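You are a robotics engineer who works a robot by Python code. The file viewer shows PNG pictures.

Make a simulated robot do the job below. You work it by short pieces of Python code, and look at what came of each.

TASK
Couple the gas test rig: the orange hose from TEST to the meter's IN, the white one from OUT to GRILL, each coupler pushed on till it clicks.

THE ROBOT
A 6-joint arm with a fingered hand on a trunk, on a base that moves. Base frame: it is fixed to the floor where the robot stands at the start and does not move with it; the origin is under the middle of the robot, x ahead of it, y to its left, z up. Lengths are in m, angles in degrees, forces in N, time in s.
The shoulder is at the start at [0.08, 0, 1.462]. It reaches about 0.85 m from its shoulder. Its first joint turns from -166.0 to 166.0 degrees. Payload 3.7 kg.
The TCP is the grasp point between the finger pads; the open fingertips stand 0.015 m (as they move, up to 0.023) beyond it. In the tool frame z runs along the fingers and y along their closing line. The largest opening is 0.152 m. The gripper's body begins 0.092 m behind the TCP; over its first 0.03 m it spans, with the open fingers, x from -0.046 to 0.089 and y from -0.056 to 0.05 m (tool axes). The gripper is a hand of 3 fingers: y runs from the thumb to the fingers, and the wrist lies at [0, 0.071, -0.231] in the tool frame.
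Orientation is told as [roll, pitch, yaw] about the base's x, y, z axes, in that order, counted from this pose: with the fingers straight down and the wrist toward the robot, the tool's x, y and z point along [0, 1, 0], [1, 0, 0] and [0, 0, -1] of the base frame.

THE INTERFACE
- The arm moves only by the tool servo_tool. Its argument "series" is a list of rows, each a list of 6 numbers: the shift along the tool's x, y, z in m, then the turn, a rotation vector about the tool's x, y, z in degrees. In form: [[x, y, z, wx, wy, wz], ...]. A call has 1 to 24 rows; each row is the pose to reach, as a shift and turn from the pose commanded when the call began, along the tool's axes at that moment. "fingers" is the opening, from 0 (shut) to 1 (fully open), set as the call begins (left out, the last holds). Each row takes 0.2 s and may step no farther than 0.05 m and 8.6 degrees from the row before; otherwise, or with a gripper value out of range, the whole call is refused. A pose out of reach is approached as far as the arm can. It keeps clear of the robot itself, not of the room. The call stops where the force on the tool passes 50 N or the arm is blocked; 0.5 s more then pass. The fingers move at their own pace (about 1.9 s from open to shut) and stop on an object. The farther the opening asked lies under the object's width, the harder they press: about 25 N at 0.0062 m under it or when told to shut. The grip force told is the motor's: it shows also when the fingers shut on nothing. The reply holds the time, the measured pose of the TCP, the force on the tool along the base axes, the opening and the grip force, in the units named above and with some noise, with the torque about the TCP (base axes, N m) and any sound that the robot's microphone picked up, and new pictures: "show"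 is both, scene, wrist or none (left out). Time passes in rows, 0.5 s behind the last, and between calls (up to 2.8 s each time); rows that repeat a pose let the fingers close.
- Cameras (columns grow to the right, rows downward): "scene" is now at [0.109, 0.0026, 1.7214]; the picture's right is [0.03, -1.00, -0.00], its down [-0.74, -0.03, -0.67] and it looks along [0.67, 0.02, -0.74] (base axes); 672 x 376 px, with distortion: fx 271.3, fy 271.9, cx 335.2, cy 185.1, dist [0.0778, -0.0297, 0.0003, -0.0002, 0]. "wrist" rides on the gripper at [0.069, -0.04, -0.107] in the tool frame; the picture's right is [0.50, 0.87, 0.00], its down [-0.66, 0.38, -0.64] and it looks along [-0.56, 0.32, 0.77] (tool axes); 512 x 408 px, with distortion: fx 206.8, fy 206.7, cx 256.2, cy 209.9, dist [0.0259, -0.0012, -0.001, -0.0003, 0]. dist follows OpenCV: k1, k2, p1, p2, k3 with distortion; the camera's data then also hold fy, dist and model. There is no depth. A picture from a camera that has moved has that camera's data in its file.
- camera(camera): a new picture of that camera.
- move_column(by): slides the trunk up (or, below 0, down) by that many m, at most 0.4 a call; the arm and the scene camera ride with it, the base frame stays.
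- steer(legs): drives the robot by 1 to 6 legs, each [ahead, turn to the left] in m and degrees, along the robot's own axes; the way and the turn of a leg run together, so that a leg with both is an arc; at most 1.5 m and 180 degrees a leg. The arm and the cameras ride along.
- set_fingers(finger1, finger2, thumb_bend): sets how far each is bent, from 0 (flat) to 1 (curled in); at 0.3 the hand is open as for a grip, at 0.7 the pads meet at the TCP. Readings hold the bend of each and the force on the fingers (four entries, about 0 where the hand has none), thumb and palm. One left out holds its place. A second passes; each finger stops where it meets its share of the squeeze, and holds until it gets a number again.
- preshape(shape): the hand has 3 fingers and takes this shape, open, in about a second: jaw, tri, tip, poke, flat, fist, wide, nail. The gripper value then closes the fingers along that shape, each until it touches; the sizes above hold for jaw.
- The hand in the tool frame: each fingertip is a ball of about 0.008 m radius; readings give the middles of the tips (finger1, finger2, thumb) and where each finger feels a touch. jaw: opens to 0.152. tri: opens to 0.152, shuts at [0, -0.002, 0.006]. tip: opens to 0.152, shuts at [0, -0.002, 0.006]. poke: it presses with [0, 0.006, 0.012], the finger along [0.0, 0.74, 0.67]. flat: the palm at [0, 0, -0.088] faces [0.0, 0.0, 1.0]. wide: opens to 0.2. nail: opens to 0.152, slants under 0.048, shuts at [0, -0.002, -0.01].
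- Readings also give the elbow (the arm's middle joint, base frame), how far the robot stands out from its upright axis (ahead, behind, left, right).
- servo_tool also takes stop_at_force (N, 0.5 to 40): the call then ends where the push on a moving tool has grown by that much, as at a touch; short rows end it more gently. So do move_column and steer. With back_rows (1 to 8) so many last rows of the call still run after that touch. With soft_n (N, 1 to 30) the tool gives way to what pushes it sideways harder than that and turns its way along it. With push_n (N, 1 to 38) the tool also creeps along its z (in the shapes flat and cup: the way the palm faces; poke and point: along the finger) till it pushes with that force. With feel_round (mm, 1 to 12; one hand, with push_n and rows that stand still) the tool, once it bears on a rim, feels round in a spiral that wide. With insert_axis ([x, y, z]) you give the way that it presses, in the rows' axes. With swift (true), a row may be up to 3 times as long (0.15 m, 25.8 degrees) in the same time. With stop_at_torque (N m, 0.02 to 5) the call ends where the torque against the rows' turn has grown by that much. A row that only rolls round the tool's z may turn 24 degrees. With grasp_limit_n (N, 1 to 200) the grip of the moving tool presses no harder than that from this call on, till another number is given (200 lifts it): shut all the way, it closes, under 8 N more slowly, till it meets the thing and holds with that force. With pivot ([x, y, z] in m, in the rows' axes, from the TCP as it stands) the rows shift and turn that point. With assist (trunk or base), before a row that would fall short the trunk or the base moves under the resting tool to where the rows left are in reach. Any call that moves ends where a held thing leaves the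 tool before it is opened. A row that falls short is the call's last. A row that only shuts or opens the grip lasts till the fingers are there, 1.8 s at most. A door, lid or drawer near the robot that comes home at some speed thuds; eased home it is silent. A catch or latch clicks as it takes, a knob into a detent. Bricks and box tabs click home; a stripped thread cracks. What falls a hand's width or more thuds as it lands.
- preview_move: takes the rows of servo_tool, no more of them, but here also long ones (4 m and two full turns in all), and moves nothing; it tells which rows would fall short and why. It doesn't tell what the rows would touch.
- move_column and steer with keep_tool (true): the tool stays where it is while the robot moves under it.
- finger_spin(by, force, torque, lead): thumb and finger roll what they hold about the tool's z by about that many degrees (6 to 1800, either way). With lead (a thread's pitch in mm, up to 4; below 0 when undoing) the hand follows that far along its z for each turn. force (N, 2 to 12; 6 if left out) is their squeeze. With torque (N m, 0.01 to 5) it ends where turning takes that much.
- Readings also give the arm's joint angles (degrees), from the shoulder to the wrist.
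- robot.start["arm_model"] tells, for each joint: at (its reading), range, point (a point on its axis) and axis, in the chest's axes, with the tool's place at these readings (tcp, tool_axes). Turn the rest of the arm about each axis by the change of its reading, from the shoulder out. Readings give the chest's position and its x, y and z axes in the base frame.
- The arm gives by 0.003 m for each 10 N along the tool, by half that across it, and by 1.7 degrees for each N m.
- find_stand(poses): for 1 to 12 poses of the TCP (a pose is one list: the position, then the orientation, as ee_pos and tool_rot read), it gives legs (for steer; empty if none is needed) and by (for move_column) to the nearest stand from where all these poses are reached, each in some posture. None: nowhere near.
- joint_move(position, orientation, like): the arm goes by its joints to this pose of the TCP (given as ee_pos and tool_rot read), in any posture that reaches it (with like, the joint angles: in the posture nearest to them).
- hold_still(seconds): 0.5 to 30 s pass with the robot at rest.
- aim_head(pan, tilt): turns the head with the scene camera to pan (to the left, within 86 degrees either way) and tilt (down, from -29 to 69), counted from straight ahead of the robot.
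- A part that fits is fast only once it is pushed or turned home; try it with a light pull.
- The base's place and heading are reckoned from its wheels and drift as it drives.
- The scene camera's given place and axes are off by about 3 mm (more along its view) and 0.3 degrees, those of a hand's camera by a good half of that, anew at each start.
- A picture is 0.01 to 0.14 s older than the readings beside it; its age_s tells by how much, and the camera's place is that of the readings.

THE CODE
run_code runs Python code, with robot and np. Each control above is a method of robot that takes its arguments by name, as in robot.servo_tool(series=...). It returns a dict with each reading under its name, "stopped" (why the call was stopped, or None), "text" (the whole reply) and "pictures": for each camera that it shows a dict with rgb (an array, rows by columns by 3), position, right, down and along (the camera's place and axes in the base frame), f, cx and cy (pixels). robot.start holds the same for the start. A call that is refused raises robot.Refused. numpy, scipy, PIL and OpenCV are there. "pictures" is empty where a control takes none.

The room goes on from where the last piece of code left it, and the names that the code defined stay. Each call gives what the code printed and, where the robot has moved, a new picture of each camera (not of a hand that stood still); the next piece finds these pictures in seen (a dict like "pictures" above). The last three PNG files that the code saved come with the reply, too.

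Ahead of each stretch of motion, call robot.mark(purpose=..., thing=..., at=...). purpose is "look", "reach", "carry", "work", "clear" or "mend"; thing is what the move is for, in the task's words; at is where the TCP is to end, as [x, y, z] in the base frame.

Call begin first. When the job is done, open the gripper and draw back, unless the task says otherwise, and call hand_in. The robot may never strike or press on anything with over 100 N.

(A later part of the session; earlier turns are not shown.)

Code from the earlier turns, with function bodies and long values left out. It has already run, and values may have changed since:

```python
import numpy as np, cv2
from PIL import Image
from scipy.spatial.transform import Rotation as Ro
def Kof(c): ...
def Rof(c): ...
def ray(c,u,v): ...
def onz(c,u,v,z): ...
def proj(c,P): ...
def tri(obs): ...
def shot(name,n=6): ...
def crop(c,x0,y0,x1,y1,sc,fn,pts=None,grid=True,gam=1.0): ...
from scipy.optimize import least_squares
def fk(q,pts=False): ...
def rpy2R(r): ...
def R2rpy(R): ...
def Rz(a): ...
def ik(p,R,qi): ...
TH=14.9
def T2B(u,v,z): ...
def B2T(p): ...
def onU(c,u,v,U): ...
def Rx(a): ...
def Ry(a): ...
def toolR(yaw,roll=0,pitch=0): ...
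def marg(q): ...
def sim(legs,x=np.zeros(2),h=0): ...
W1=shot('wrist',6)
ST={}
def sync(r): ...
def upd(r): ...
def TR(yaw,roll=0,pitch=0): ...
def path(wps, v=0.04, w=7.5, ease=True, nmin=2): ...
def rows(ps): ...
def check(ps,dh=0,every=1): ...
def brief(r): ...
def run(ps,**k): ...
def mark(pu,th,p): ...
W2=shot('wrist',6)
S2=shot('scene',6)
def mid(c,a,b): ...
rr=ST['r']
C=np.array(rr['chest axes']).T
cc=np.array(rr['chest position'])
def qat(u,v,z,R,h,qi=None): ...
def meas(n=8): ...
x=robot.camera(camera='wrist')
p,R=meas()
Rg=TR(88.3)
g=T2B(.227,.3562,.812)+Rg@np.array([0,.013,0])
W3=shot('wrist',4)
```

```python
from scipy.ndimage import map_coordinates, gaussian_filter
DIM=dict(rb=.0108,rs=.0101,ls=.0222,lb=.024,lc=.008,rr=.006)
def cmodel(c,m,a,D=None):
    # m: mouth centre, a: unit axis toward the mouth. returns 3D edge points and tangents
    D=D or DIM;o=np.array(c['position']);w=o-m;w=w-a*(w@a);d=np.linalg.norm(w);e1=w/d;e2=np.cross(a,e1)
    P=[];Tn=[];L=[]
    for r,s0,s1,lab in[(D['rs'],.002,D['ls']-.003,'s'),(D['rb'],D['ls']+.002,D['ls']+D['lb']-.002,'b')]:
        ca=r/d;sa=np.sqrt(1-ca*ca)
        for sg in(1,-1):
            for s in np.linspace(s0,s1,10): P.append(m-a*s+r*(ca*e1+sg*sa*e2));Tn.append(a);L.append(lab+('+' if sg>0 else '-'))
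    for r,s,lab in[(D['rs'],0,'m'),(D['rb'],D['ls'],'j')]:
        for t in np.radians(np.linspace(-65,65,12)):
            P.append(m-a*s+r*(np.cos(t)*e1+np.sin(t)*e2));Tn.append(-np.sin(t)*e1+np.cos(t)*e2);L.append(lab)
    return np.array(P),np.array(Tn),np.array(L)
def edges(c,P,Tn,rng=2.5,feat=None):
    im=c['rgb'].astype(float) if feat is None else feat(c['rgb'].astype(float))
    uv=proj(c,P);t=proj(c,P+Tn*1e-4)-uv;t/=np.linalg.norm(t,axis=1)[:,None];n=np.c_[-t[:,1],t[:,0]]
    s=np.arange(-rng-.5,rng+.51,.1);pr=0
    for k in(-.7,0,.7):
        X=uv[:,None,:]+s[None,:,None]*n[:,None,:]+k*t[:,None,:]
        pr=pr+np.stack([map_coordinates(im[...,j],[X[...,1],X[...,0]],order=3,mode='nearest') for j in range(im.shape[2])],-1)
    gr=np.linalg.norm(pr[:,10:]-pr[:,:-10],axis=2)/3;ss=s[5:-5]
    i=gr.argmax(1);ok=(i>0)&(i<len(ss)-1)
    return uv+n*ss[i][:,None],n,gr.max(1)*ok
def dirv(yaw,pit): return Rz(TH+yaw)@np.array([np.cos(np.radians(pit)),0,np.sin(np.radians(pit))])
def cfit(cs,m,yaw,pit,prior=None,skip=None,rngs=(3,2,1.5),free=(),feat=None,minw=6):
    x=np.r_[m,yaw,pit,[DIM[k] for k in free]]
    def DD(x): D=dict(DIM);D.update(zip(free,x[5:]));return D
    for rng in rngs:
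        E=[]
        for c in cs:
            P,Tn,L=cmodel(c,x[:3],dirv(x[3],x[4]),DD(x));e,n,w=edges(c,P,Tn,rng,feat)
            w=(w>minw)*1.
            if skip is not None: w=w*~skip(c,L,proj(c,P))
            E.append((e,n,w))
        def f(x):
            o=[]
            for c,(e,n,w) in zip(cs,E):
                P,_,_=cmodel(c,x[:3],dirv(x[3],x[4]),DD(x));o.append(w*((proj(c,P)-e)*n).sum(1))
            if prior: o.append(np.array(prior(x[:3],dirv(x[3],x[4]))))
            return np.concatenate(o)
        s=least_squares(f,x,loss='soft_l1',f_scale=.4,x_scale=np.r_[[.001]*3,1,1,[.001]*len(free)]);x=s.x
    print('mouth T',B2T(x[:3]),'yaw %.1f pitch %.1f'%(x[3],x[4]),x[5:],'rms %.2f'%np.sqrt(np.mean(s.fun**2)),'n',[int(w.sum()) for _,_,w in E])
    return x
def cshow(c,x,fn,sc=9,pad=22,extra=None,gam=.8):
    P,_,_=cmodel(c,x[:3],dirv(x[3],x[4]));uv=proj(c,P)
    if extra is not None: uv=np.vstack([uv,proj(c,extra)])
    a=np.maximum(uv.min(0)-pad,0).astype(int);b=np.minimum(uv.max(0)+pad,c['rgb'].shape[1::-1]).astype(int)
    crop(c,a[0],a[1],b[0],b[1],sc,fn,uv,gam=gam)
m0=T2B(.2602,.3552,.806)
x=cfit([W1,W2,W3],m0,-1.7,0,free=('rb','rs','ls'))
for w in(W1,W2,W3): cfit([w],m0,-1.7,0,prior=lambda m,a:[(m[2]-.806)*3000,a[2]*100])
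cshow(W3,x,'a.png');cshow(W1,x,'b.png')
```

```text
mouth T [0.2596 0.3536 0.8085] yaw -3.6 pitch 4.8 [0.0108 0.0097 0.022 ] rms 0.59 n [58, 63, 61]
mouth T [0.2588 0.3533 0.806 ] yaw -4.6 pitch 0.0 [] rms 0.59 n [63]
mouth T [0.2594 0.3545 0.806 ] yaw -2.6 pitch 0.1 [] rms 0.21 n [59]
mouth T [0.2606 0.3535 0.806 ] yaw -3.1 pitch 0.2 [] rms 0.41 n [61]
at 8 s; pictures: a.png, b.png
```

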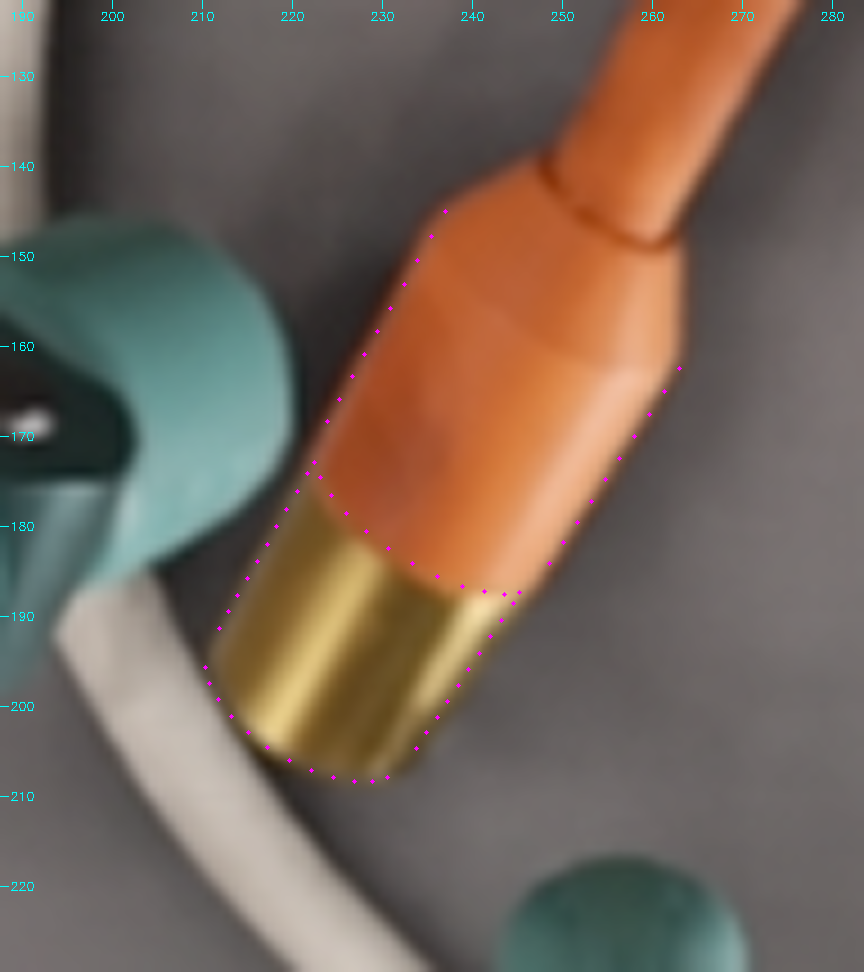

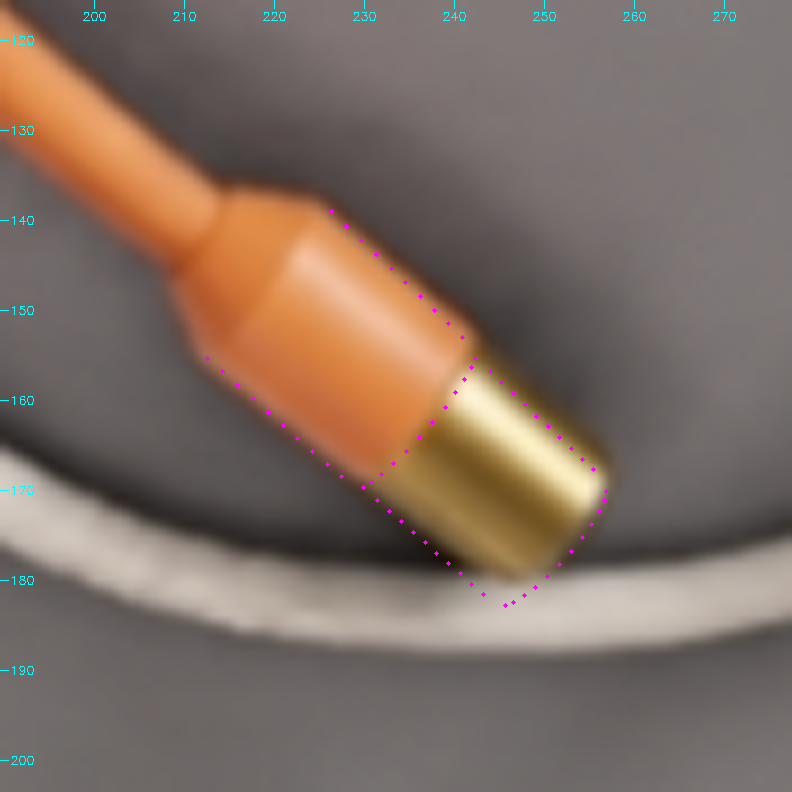

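```python
g=T2B(.2268,.3556,.8118)+Rg@np.array([0,.013,0])
mark('reach','orange hose coupler',g)
r=run(path([(g,Rg)],v=.008),stop_at_force=4)
if not r['stopped']:
    r=robot.set_fingers(finger1=.68,finger2=.68,thumb_bend=.7);upd(r);brief(r)
W4=shot('wrist',4);crop(W4,150,80,370,280,5,'a.png')
```

```text
t 10.1 stop stopped in row 5: the force on the tool changed by as much as was asked; the commanded pose now lies on the row's line, as far along as the tool got | T [0.2289 0.3681 0.8152] rot [0.2, 0.0, 103.4] | F(T) [ 0.9 -0.   0.8] tq [0.04, -0.05, 0.03] | w 0.0564 gf 0.1 | q [22.2, 24.6, 0.0, 46.0, -42.6, -69.4, -84.4] h 1.4623
    bend: [0.56, 0.56, 0.55]
    finger forces: [0.1, 1.0, 0.0, 0.0, 0.0, 0.0]
    fingertips: [[0.0307, 0.0185, 0.0062], [-0.0296, 0.018, 0.006], [0.0006, -0.0369, 0.0059]]
    touch: [-, [-0.031, 0.0165, 0.0161], -]
    joints allow a turn about the tool's z of: [20.0, -60.0]
    stopped in row 5: the force on the tool changed by as much as was asked; the commanded pose now lies on the row's line, as far along as the tool got
at 10 s; pictures: scene, wrist, a.png
```

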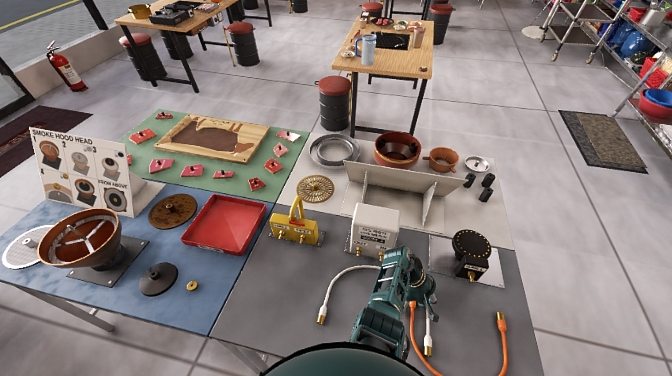

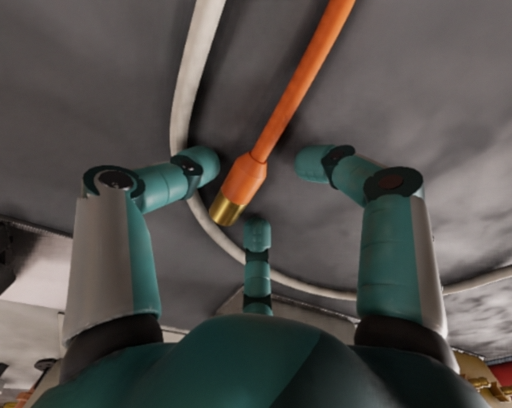

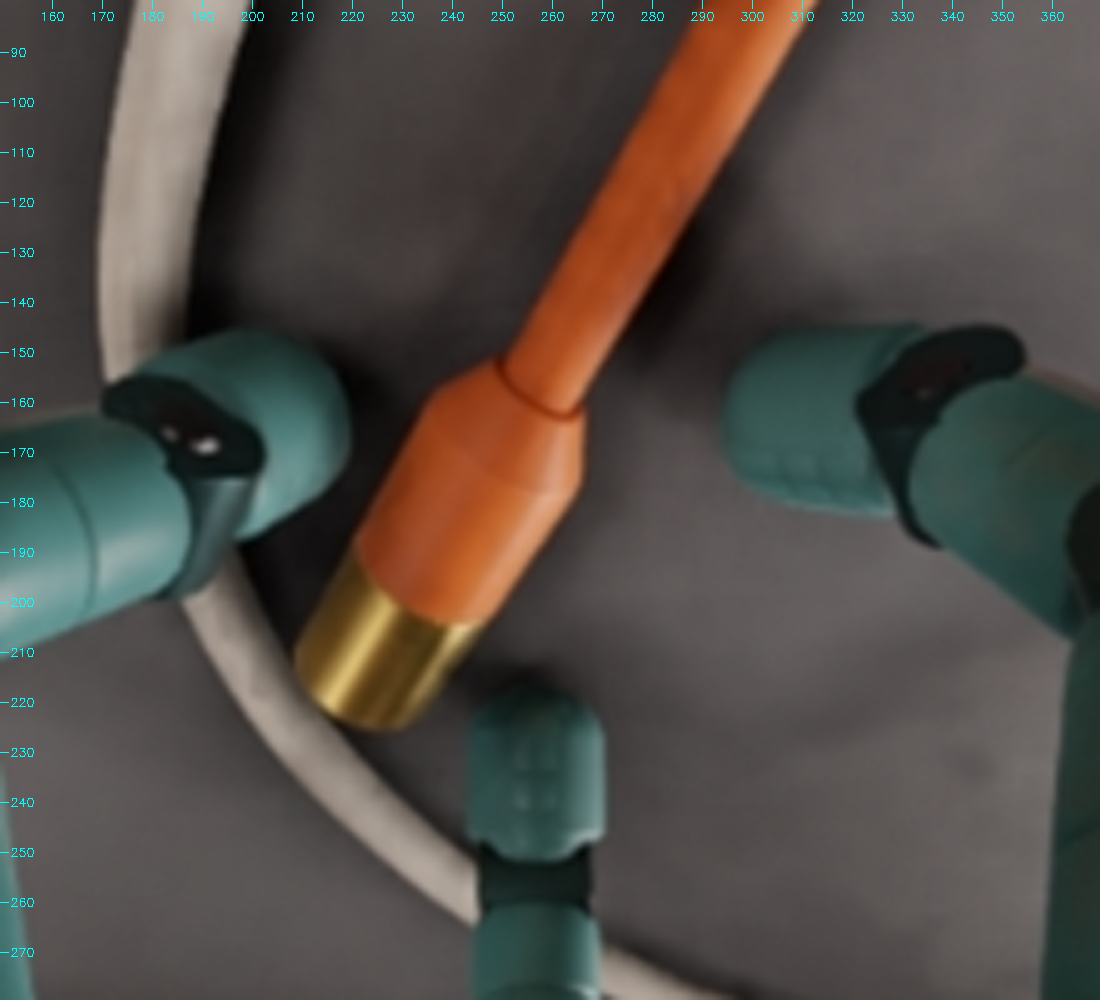

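```python
mark('reach','orange hose coupler',ST['p']+[0,0,.0012])
r=run([(ST['p']+[0,0,.0012]+Rz(TH)@np.array([-.001,0,0]),ST['R'])],fingers=.325)
r=robot.set_fingers(finger1=.68,finger2=.68,thumb_bend=.7);upd(r);brief(r)
W5=shot('wrist',4);crop(W5,150,80,370,280,5,'a.png')
```

```text
t 10.7 stop None | T [0.2266 0.3688 0.8162] rot [0.4, 0.1, 103.4] | F(T) [ 0.1 -0.1 -0.1] tq [-0.01, 0.02, 0.02] | w 0.0441 gf 0.1 | q [22.1, 24.2, 0.0, 46.9, -42.5, -69.9, -84.7] h 1.4623
    bend: [0.68, 0.68, 0.58]
    finger forces: [1.5, 2.2, 0.1, 0.0, 3.4, 0.0]
    fingertips: [[0.0135, 0.0081, 0.0003], [-0.0143, 0.0093, -0.0005], [-0.0002, -0.0239, 0.0021]]
    touch: [[0.0118, 0.0019, 0.0024], [-0.0146, 0.0023, 0.0027], [-0.0008, -0.0185, 0.0041]]
    joints allow a turn about the tool's z of: [30.0, -60.0]
t 11.9 stop None | T [0.2278 0.3671 0.8223] rot [0.2, 0.4, 103.4] | F(T) [-2.4 -0.9  9.6] tq [-0.05, -0.04, 0.06] | w 0.0185 gf 26.1 | q [22.1, 24.0, 0.0, 48.0, -42.7, -70.6, -85.2] h 1.4618
    mean force: [-0.96, -0.97, 6.03]
    bend: [0.64, 0.62, 0.69]
    finger forces: [14.4, 11.2, 0.0, 0.0, 26.0, 0.0]
    fingertips: [[0.0158, 0.0093, 0.0083], [-0.0178, 0.0094, 0.0111], [0.0, -0.0215, 0.0118]]
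    touch: [[0.013, 0.004, 0.0102], [-0.0178, 0.0057, 0.0117], [-0.0002, -0.0156, 0.0118]]
at 12 s; pictures: scene, wrist, a.png
```

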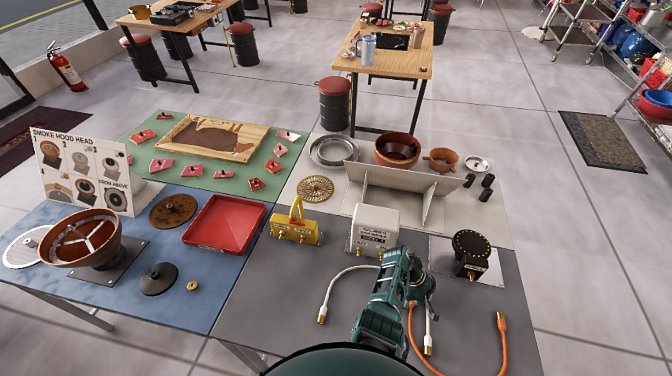

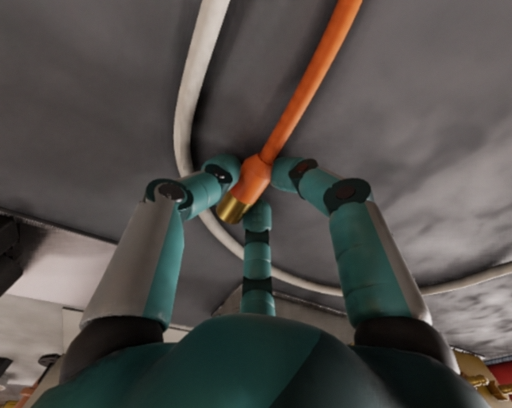

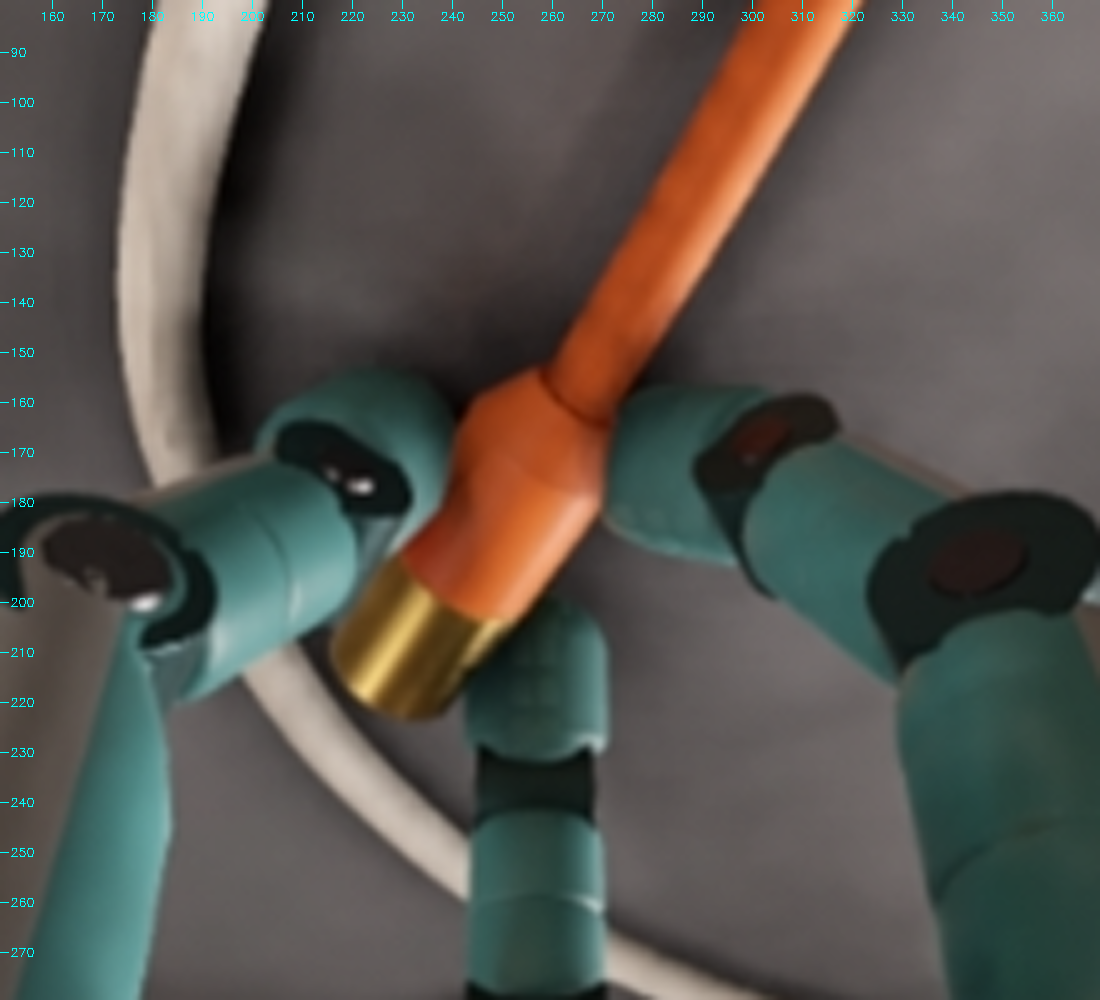

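```python
p1=T2B(.222,.372,.87);p2=T2B(.205,.43,.99)
mark('carry','orange hose coupler to TEST',p2)
ps=path([(p1,Rg),(p2,TR(90,-3))],v=.025);check(ps,every=4)
r=run(ps)
W6=shot('wrist',4);S6=shot('scene',4);crop(W6,150,80,370,280,5,'a.png');crop(S6,250,190,560,376,4,'b.png')
```

```text
0 [0.227 0.369 0.828] [ 22.  23.   0.  51. -42. -72. -87.] 
4 [0.215 0.385 0.918] [  21.   17.    0.   82.  -38.  -91. -102.] 
8 [0.205 0.43  0.99 ] [  16.   16.    0.   99.  -39. -107. -109.] 
t 14.2 stop None | T [0.2027 0.4312 0.99  ] rot [-0.4, -2.8, 104.7] | F(T) [ 0.8  0.3 -1. ] tq [0.0, -0.06, 0.04] | w 0.0178 gf 21.9 | q [15.3, 14.8, 0.0, 101.3, -39.3, -107.9, -109.1] h 1.4627
    bend: [0.64, 0.62, 0.69]
    finger forces: [14.5, 7.3, 0.1, 0.0, 22.4, 0.0]
    fingertips: [[0.0158, 0.0093, 0.0083], [-0.0178, 0.0094, 0.0111], [0.0002, -0.0198, 0.0118]]
    touch: [[0.013, 0.0042, 0.0101], [-0.0172, 0.0048, 0.0076], [-0.0001, -0.0149, 0.0117]]
    joints allow a turn about the tool's z of: [10.0, -70.0]
at 14 s; pictures: scene, wrist, a.png, b.png
```

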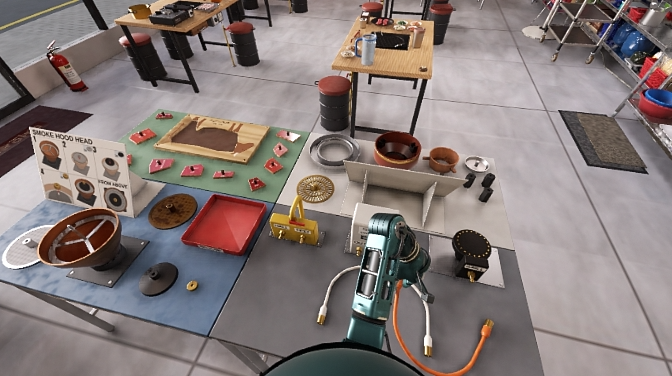

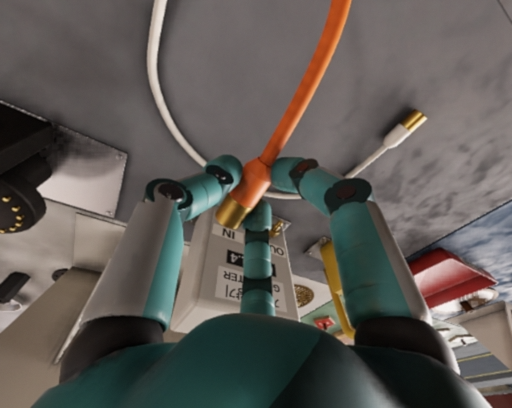

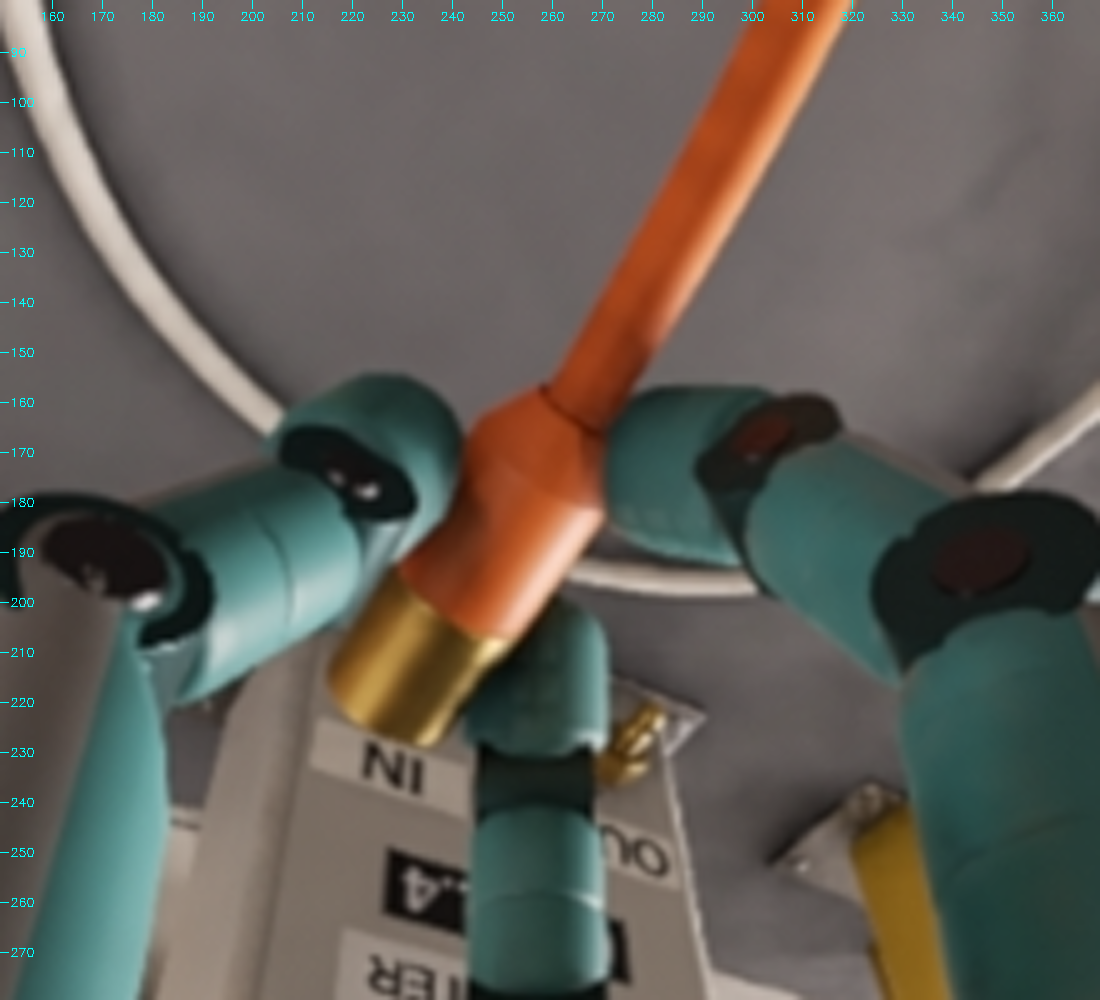

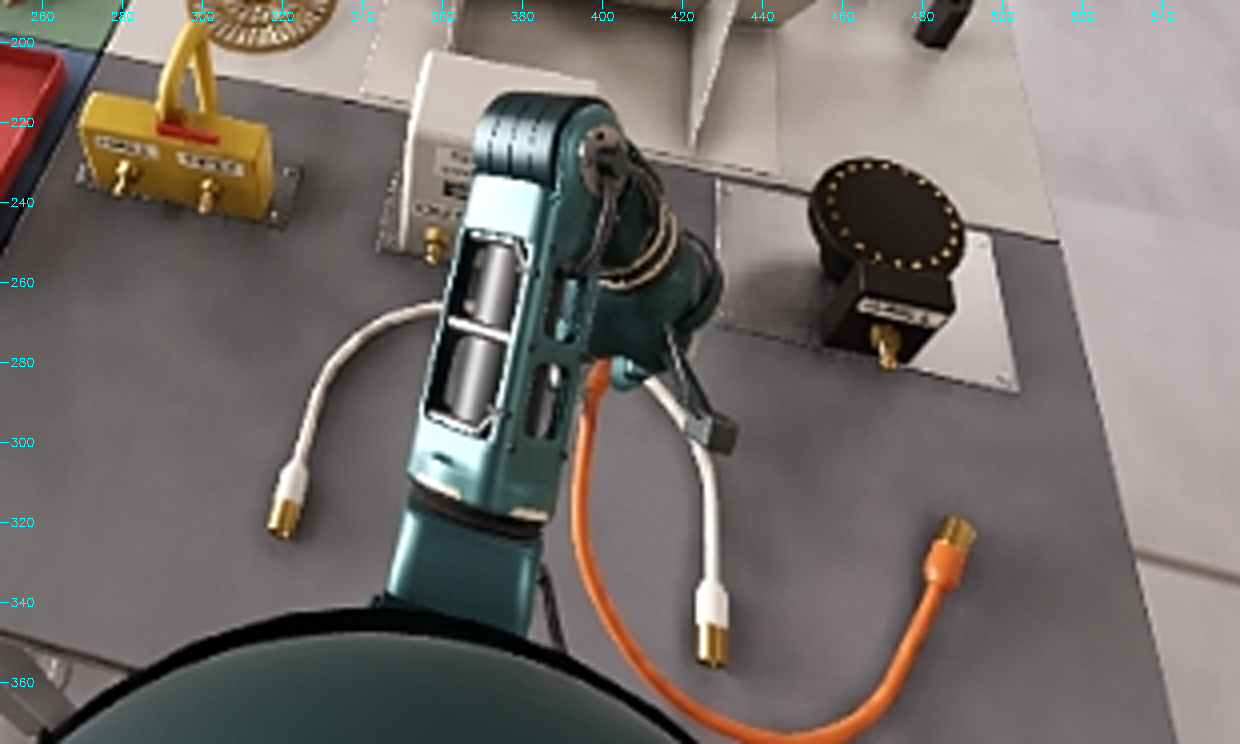

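```python
print('mouth dir for pitch +15',Rz(-TH)@TR(90,0,15)@np.array([-1,0,0]))
for (u,v,z,ro,pi) in[(.22,.5,1.12,0,0),(.22,.5,1.12,0,15),(.22,.5,1.15,10,20),(.24,.62,1.12,5,20),(.24,.72,1.08,-10,20),(.24,.76,1.0,-22,10),(.25,.76,.97,-22,0),(.25,.76,.97,-22,-5)]:
    q,e=qat(u,v,z,TR(90,ro,pi),1.4627);print(u,v,z,ro,pi,q.round(0),round(e,4))
def inhand(x,r=None):
    r=r or ST['r'];R=rpy2R(r['tool_rot']);p=np.array(r['ee_pos'])
    return R.T@(x[:3]-p),R.T@dirv(x[3],x[4])
def chroma(im): return (200*(im[...,0]-im[...,2])/(im[...,0]+im[...,2]+30))[...,None]
print(Rof(W6).T@rpy2R(ST['r']['tool_rot']), rpy2R(ST['r']['tool_rot']).T@(W6['position']-ST['r']['ee_pos']))
```

```text
mouth dir for pitch +15 [ 0.9659 -0.     -0.2588]
0.22 0.5 1.12 0 0 [   2.   22.    0.  113.  -53. -115. -119.] 0.0528
0.22 0.5 1.12 0 15 [   3.   29.    0.   96.  -56. -115. -127.] 0.0755
0.22 0.5 1.15 10 20 [  -2.   33.    0.   92.  -72. -115. -134.] 0.0785
0.24 0.62 1.12 5 20 [ -10.   74.    0.    2.  -38. -115.  -81.] 0.0405
0.24 0.72 1.08 -10 20 [ -14.   67.    0.   16.  -22. -115.  -78.] 0.0267
0.24 0.76 1.0 -22 10 [ -15.   39.    0.   62.  -14. -115.  -74.] 0.0039
0.25 0.76 0.97 -22 0 [ -17.   32.    0.   69.  -17. -109.  -67.] 0.0
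0.25 0.76 0.97 -22 -5 [ -18.   29.    0.   75.  -19. -108.  -64.] 0.0
[[ 0.5012  0.8653 -0.    ]
 [-0.6627  0.3838 -0.643 ]
 [-0.5564  0.3223  0.7658]] [ 0.0689 -0.0415 -0.1068]
at 14 s; pictures: none, as the robot has not moved
```

```python
for (u,v,z,ro,pi) in[(.22,.48,1.09,0,-15),(.22,.48,1.11,0,-20),(.24,.5,1.12,5,-25),(.25,.6,1.12,0,-25),(.25,.7,1.08,-12,-20),(.24,.76,1.0,-22,-10)]:
    q,e=qat(u,v,z,TR(90,ro,pi),1.4627);print(u,v,z,ro,pi,q.round(0),round(e,4))
```

```text
0.22 0.48 1.09 0 -15 [   5.   15.    0.  121.  -47. -115. -109.] 0.0049
0.22 0.48 1.11 0 -20 [   5.   15.    0.  127.  -48. -115. -108.] 0.0036
0.24 0.5 1.12 5 -25 [  -2.   16.    0.  124.  -55. -113. -104.] 0.0
0.25 0.6 1.12 0 -25 [ -14.   19.    0.  118.  -55. -115.  -92.] 0.0167
0.25 0.7 1.08 -12 -20 [ -19.   21.    0.  106.  -39. -115.  -73.] 0.0265
0.24 0.76 1.0 -22 -10 [ -20.   25.    0.   87.  -22. -114.  -62.] 0.0
at 14 s; pictures: none, as the robot has not moved
```

```python
p3=T2B(.235,.49,1.12)
mark('carry','orange hose coupler to TEST',p3)
ps=path([(p3,TR(90,4,-26))],v=.025,w=4);check(ps,every=3)
r=run(ps)
W7=shot('wrist',4);S7=shot('scene',4);crop(W7,150,80,370,280,5,'a.png');crop(S7,250,190,560,376,4,'b.png')
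```

```text
0 [0.207 0.434 0.999] [  15.   15.    0.  103.  -40. -108. -109.] 
3 [0.22  0.46  1.055] [   9.   14.    0.  116.  -45. -111. -107.] 
6 [0.233 0.486 1.111] [   2.   14.    0.  126.  -52. -112. -105.] 
7 [0.235 0.49  1.12 ] [   0.   14.    0.  127.  -53. -112. -104.] 
t 16.2 stop None | T [0.2325 0.4897 1.1199] rot [-26.2, 4.2, 104.4] | F(T) [-0.3 -0.1 -0.7] tq [0.07, -0.02, -0.01] | w 0.0176 gf 21.8 | q [-0.1, 13.9, 0.0, 127.1, -53.6, -112.1, -104.1] h 1.4627
    bend: [0.64, 0.62, 0.69]
    finger forces: [14.5, 7.0, 0.1, 0.1, 22.1, 0.1]
    fingertips: [[0.0161, 0.0089, 0.0091], [-0.0163, 0.0106, 0.0111], [-0.0002, -0.0203, 0.011]]
    touch: [[0.0129, 0.0038, 0.0105], [-0.0172, 0.0048, 0.0083], [0.0002, -0.0152, 0.0113]]
    joints allow a turn about the tool's z of: [0.0, -70.0]
at 16 s; pictures: scene, wrist, a.png, b.png
```

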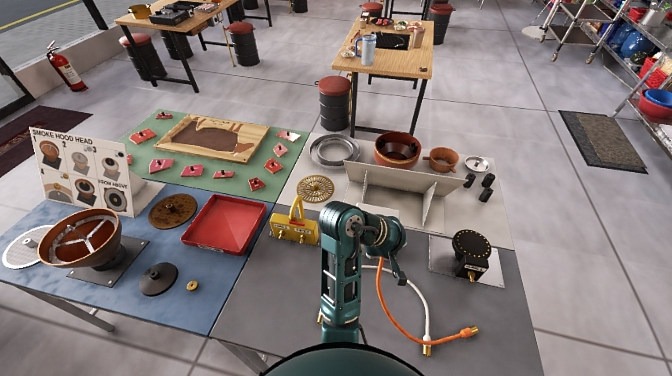

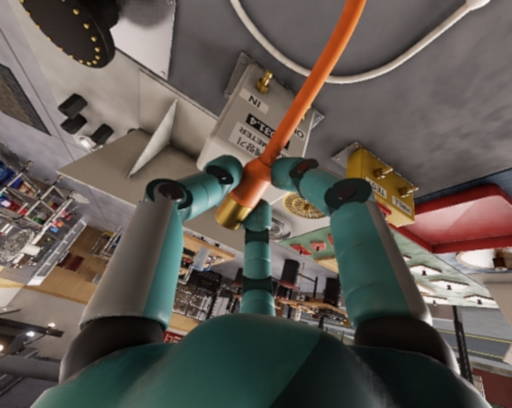

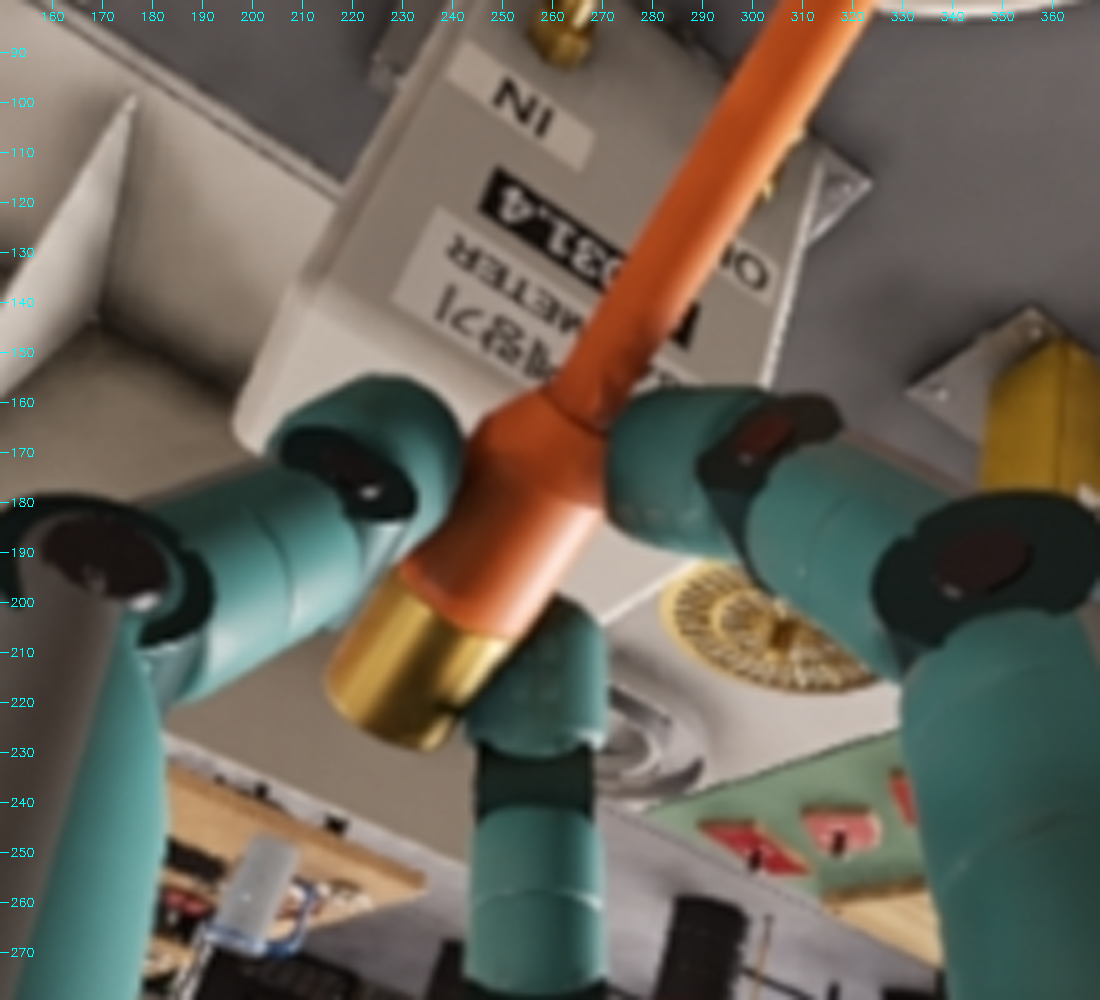

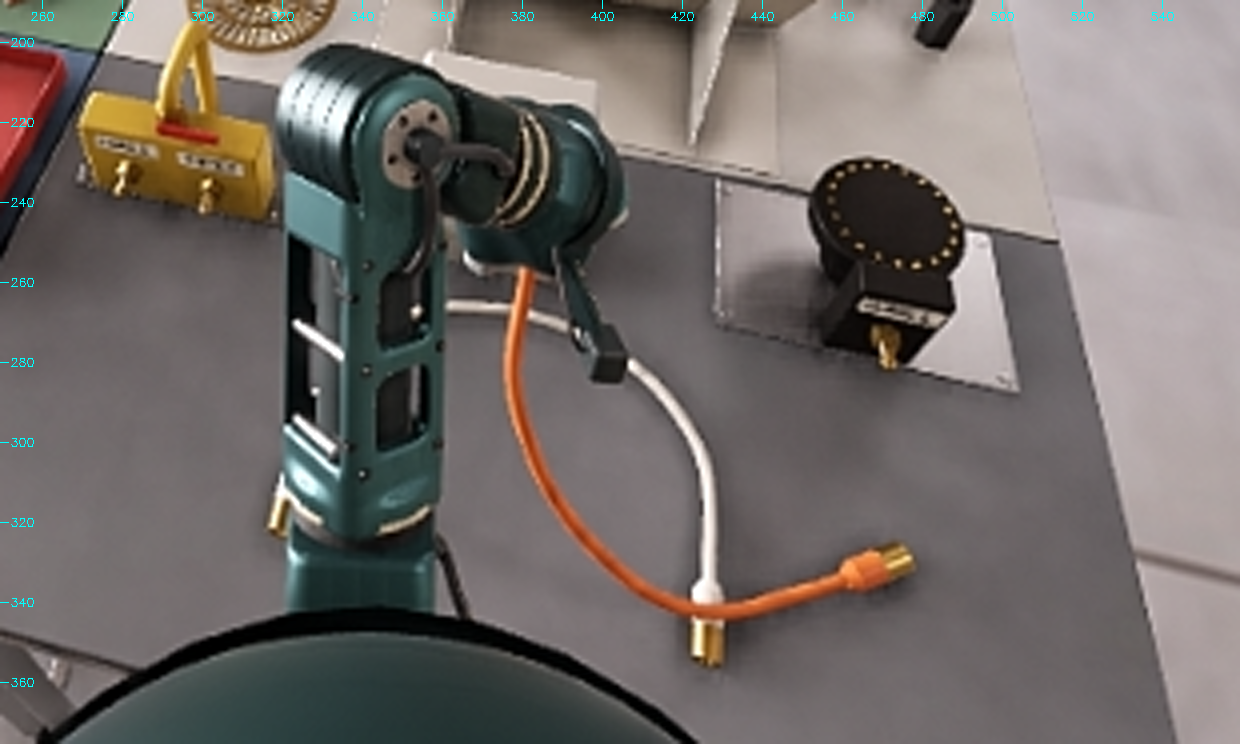

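```python
im=crop(W7,340,135,430,235,11,None,gam=.8);Image.fromarray(im).save('a.png')
Image.fromarray(crop(W7,340,135,430,235,8,None,grid=False)[::-1,::-1]).save('b.png')
crop(W7,215,45,335,135,9,'c.png',gam=.8)
wp=[(T2B(.245,.62,1.12),TR(102,0,-28)),(T2B(.24,.74,1.07),TR(102,-12,-20)),(T2B(.24,.77,.985),TR(90,-22,2))]
ps=path(wp,v=.025,w=4);check(ps,every=2)
```

```text
0 [0.237 0.502 1.12 ] [  -1.   14.    0.  127.  -53. -112. -104.] 
2 [0.241 0.551 1.12 ] [  -8.   15.    0.  125.  -52. -113. -101.] 
4 [0.244 0.599 1.12 ] [ -13.   17.    0.  123.  -52. -113.  -98.] 
6 [0.245 0.647 1.117] [ -18.   19.    0.  119.  -50. -115.  -94.] ERR 0.0024
7 [0.244 0.674 1.109] [ -20.   20.    0.  116.  -47. -115.  -90.] ERR 0.0076
8 [0.242 0.7   1.098] [ -22.   21.    0.  112.  -45. -115.  -86.] ERR 0.0102
9 [0.241 0.722 1.086] [ -23.   22.    0.  108.  -42. -115.  -82.] ERR 0.0105
10 [0.24  0.737 1.073] [ -24.   23.    0.  105.  -38. -115.  -79.] ERR 0.0089
11 [0.24  0.745 1.062] [ -23.   24.    0.  101.  -35. -115.  -77.] ERR 0.0101
12 [0.24  0.753 1.05 ] [ -22.   25.    0.   96.  -31. -115.  -75.] ERR 0.0114
13 [0.24  0.759 1.037] [ -22.   27.    0.   91.  -28. -115.  -73.] ERR 0.0109
14 [0.24  0.764 1.023] [ -21.   29.    0.   86.  -24. -115.  -71.] ERR 0.0084
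15 [0.24  0.768 1.008] [ -20.   31.    0.   80.  -21. -115.  -69.] ERR 0.0039
16 [0.24  0.77  0.993] [ -19.   32.    0.   74.  -18. -115.  -68.] 
17 [0.24  0.77  0.985] [ -18.   33.    0.   71.  -16. -113.  -67.]
at 16 s; pictures: a.png, b.png, c.png
```

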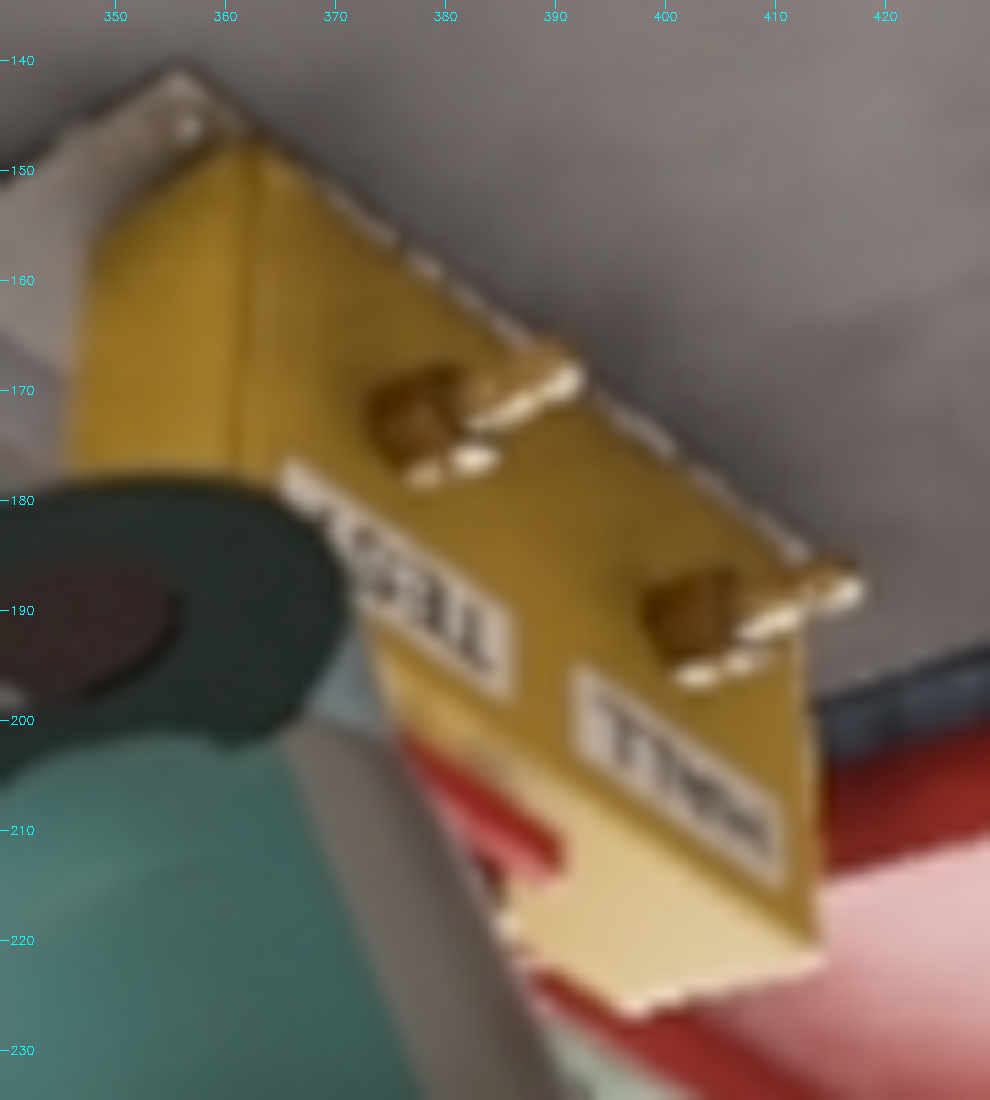

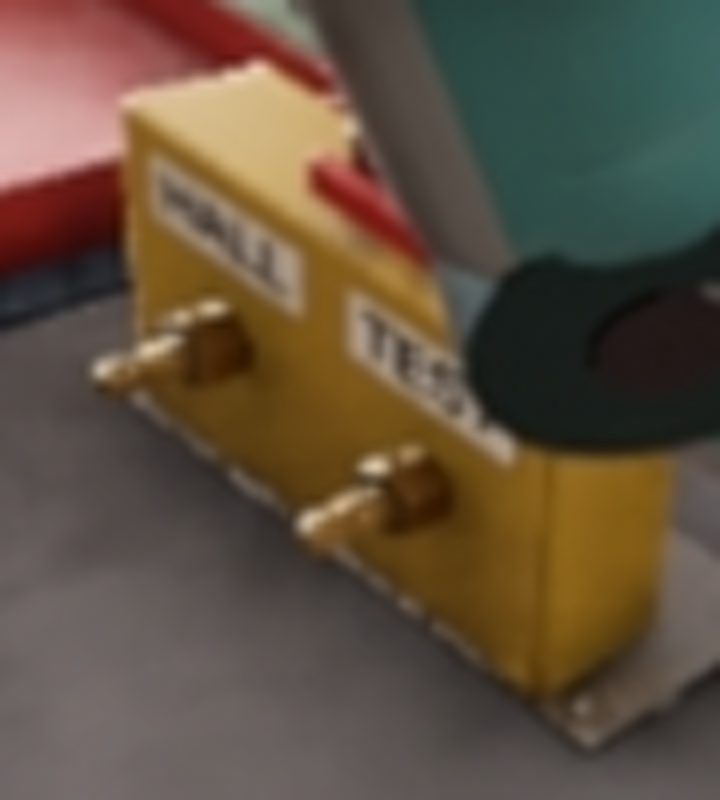

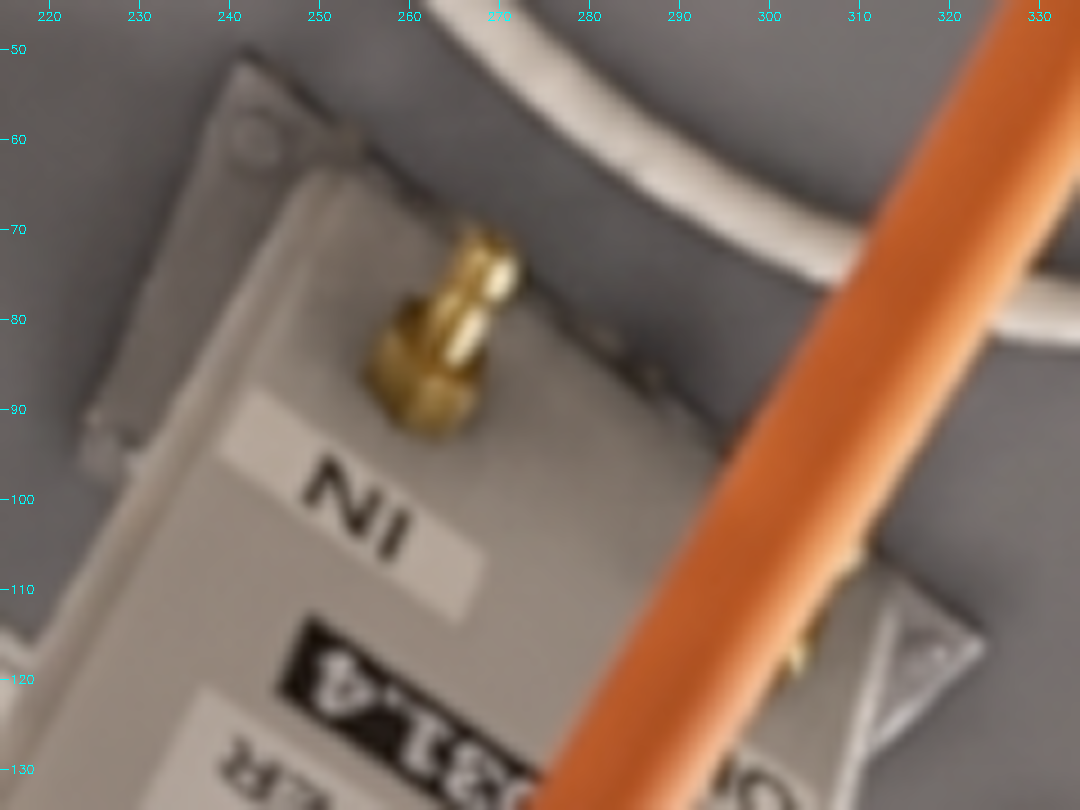

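```python
for n,o in dict(IN=[(W2,292.8,285.3),(W7,268.6,73.7)],TEST=[(W7,389.6,168),(S2,300,242.3)],TEST2=[(W7,389.6,168),(W2,467,346)],mplate=[(W1,345,180),(W2,241.5,248),(W7,241.5,50.7)],mplL=[(W2,343.5,286.5),(W7,324,116.3)]).items():
    p,e=tri(o);print(n,B2T(p),e)
wp=[(T2B(.245,.62,1.11),TR(102,0,-29)),(T2B(.24,.735,1.045),TR(102,-12,-21)),(T2B(.235,.775,.975),TR(90,-22,0))]
ps=path(wp,v=.025,w=4.5);check(ps,every=4)
pv=robot.preview_move(series=rows(ps))['text'];print(pv)
if pv.startswith('every row'):
    mark('carry','orange hose coupler to TEST',wp[-1][0])
    r=run(ps)
    W8=shot('wrist',4);S8=shot('scene',4);crop(W8,150,120,370,320,5,'a.png');crop(S8,250,190,560,376,4,'b.png')
```

```text
IN [0.3208 0.4711 0.853 ] [0.0008 0.0008]
TEST [0.3322 0.768  0.8425] [0.0006 0.0006]
TEST2 [0.2996 0.7327 0.8809] [0.0088 0.0088]
mplate [0.3499 0.4168 0.7997] [0.0008 0.0003 0.0011]
mplL [0.3529 0.6055 0.8004] [0.0005 0.0005]
0 [0.237 0.503 1.12 ] [  -1.   14.    0.  127.  -53. -112. -104.] 
4 [0.244 0.601 1.113] [ -14.   15.    0.  123.  -51. -112.  -96.] 
8 [0.243 0.696 1.077] [ -22.   20.    0.  110.  -44. -115.  -84.] 
12 [0.238 0.754 1.022] [ -23.   25.    0.   93.  -30. -115.  -71.] 
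16 [0.235 0.775 0.975] [ -19.   31.    0.   72.  -17. -112.  -65.] 
every row is in reach
fingertips at the last pose, as now bent (base frame): [[0.667, 0.569, 0.97], [0.699, 0.579, 0.968], [0.689, 0.547, 0.957]]
t 20.0 stop None | T [0.2355 0.7758 0.9747] rot [0.1, -22.0, 104.9] | F(T) [ 0.4 -0.8 -1.6] tq [0.0, -0.05, 0.09] | w 0.0171 gf 21.3 | q [-19.2, 31.2, 0.0, 72.1, -16.6, -111.9, -64.8] h 1.4628
    bend: [0.64, 0.62, 0.69]
    finger forces: [12.5, 7.9, 0.0, 0.1, 21.5, 0.0]
    fingertips: [[0.0161, 0.0089, 0.0091], [-0.0163, 0.0106, 0.0111], [0.0, -0.0193, 0.0112]]
    touch: [[0.0127, 0.0041, 0.0088], [-0.0194, 0.0061, 0.0058], [-0.0003, -0.014, 0.0095]]
    joints allow a turn about the tool's z of: [10.0, -110.0]
at 20 s; pictures: scene, wrist, a.png, b.png
```

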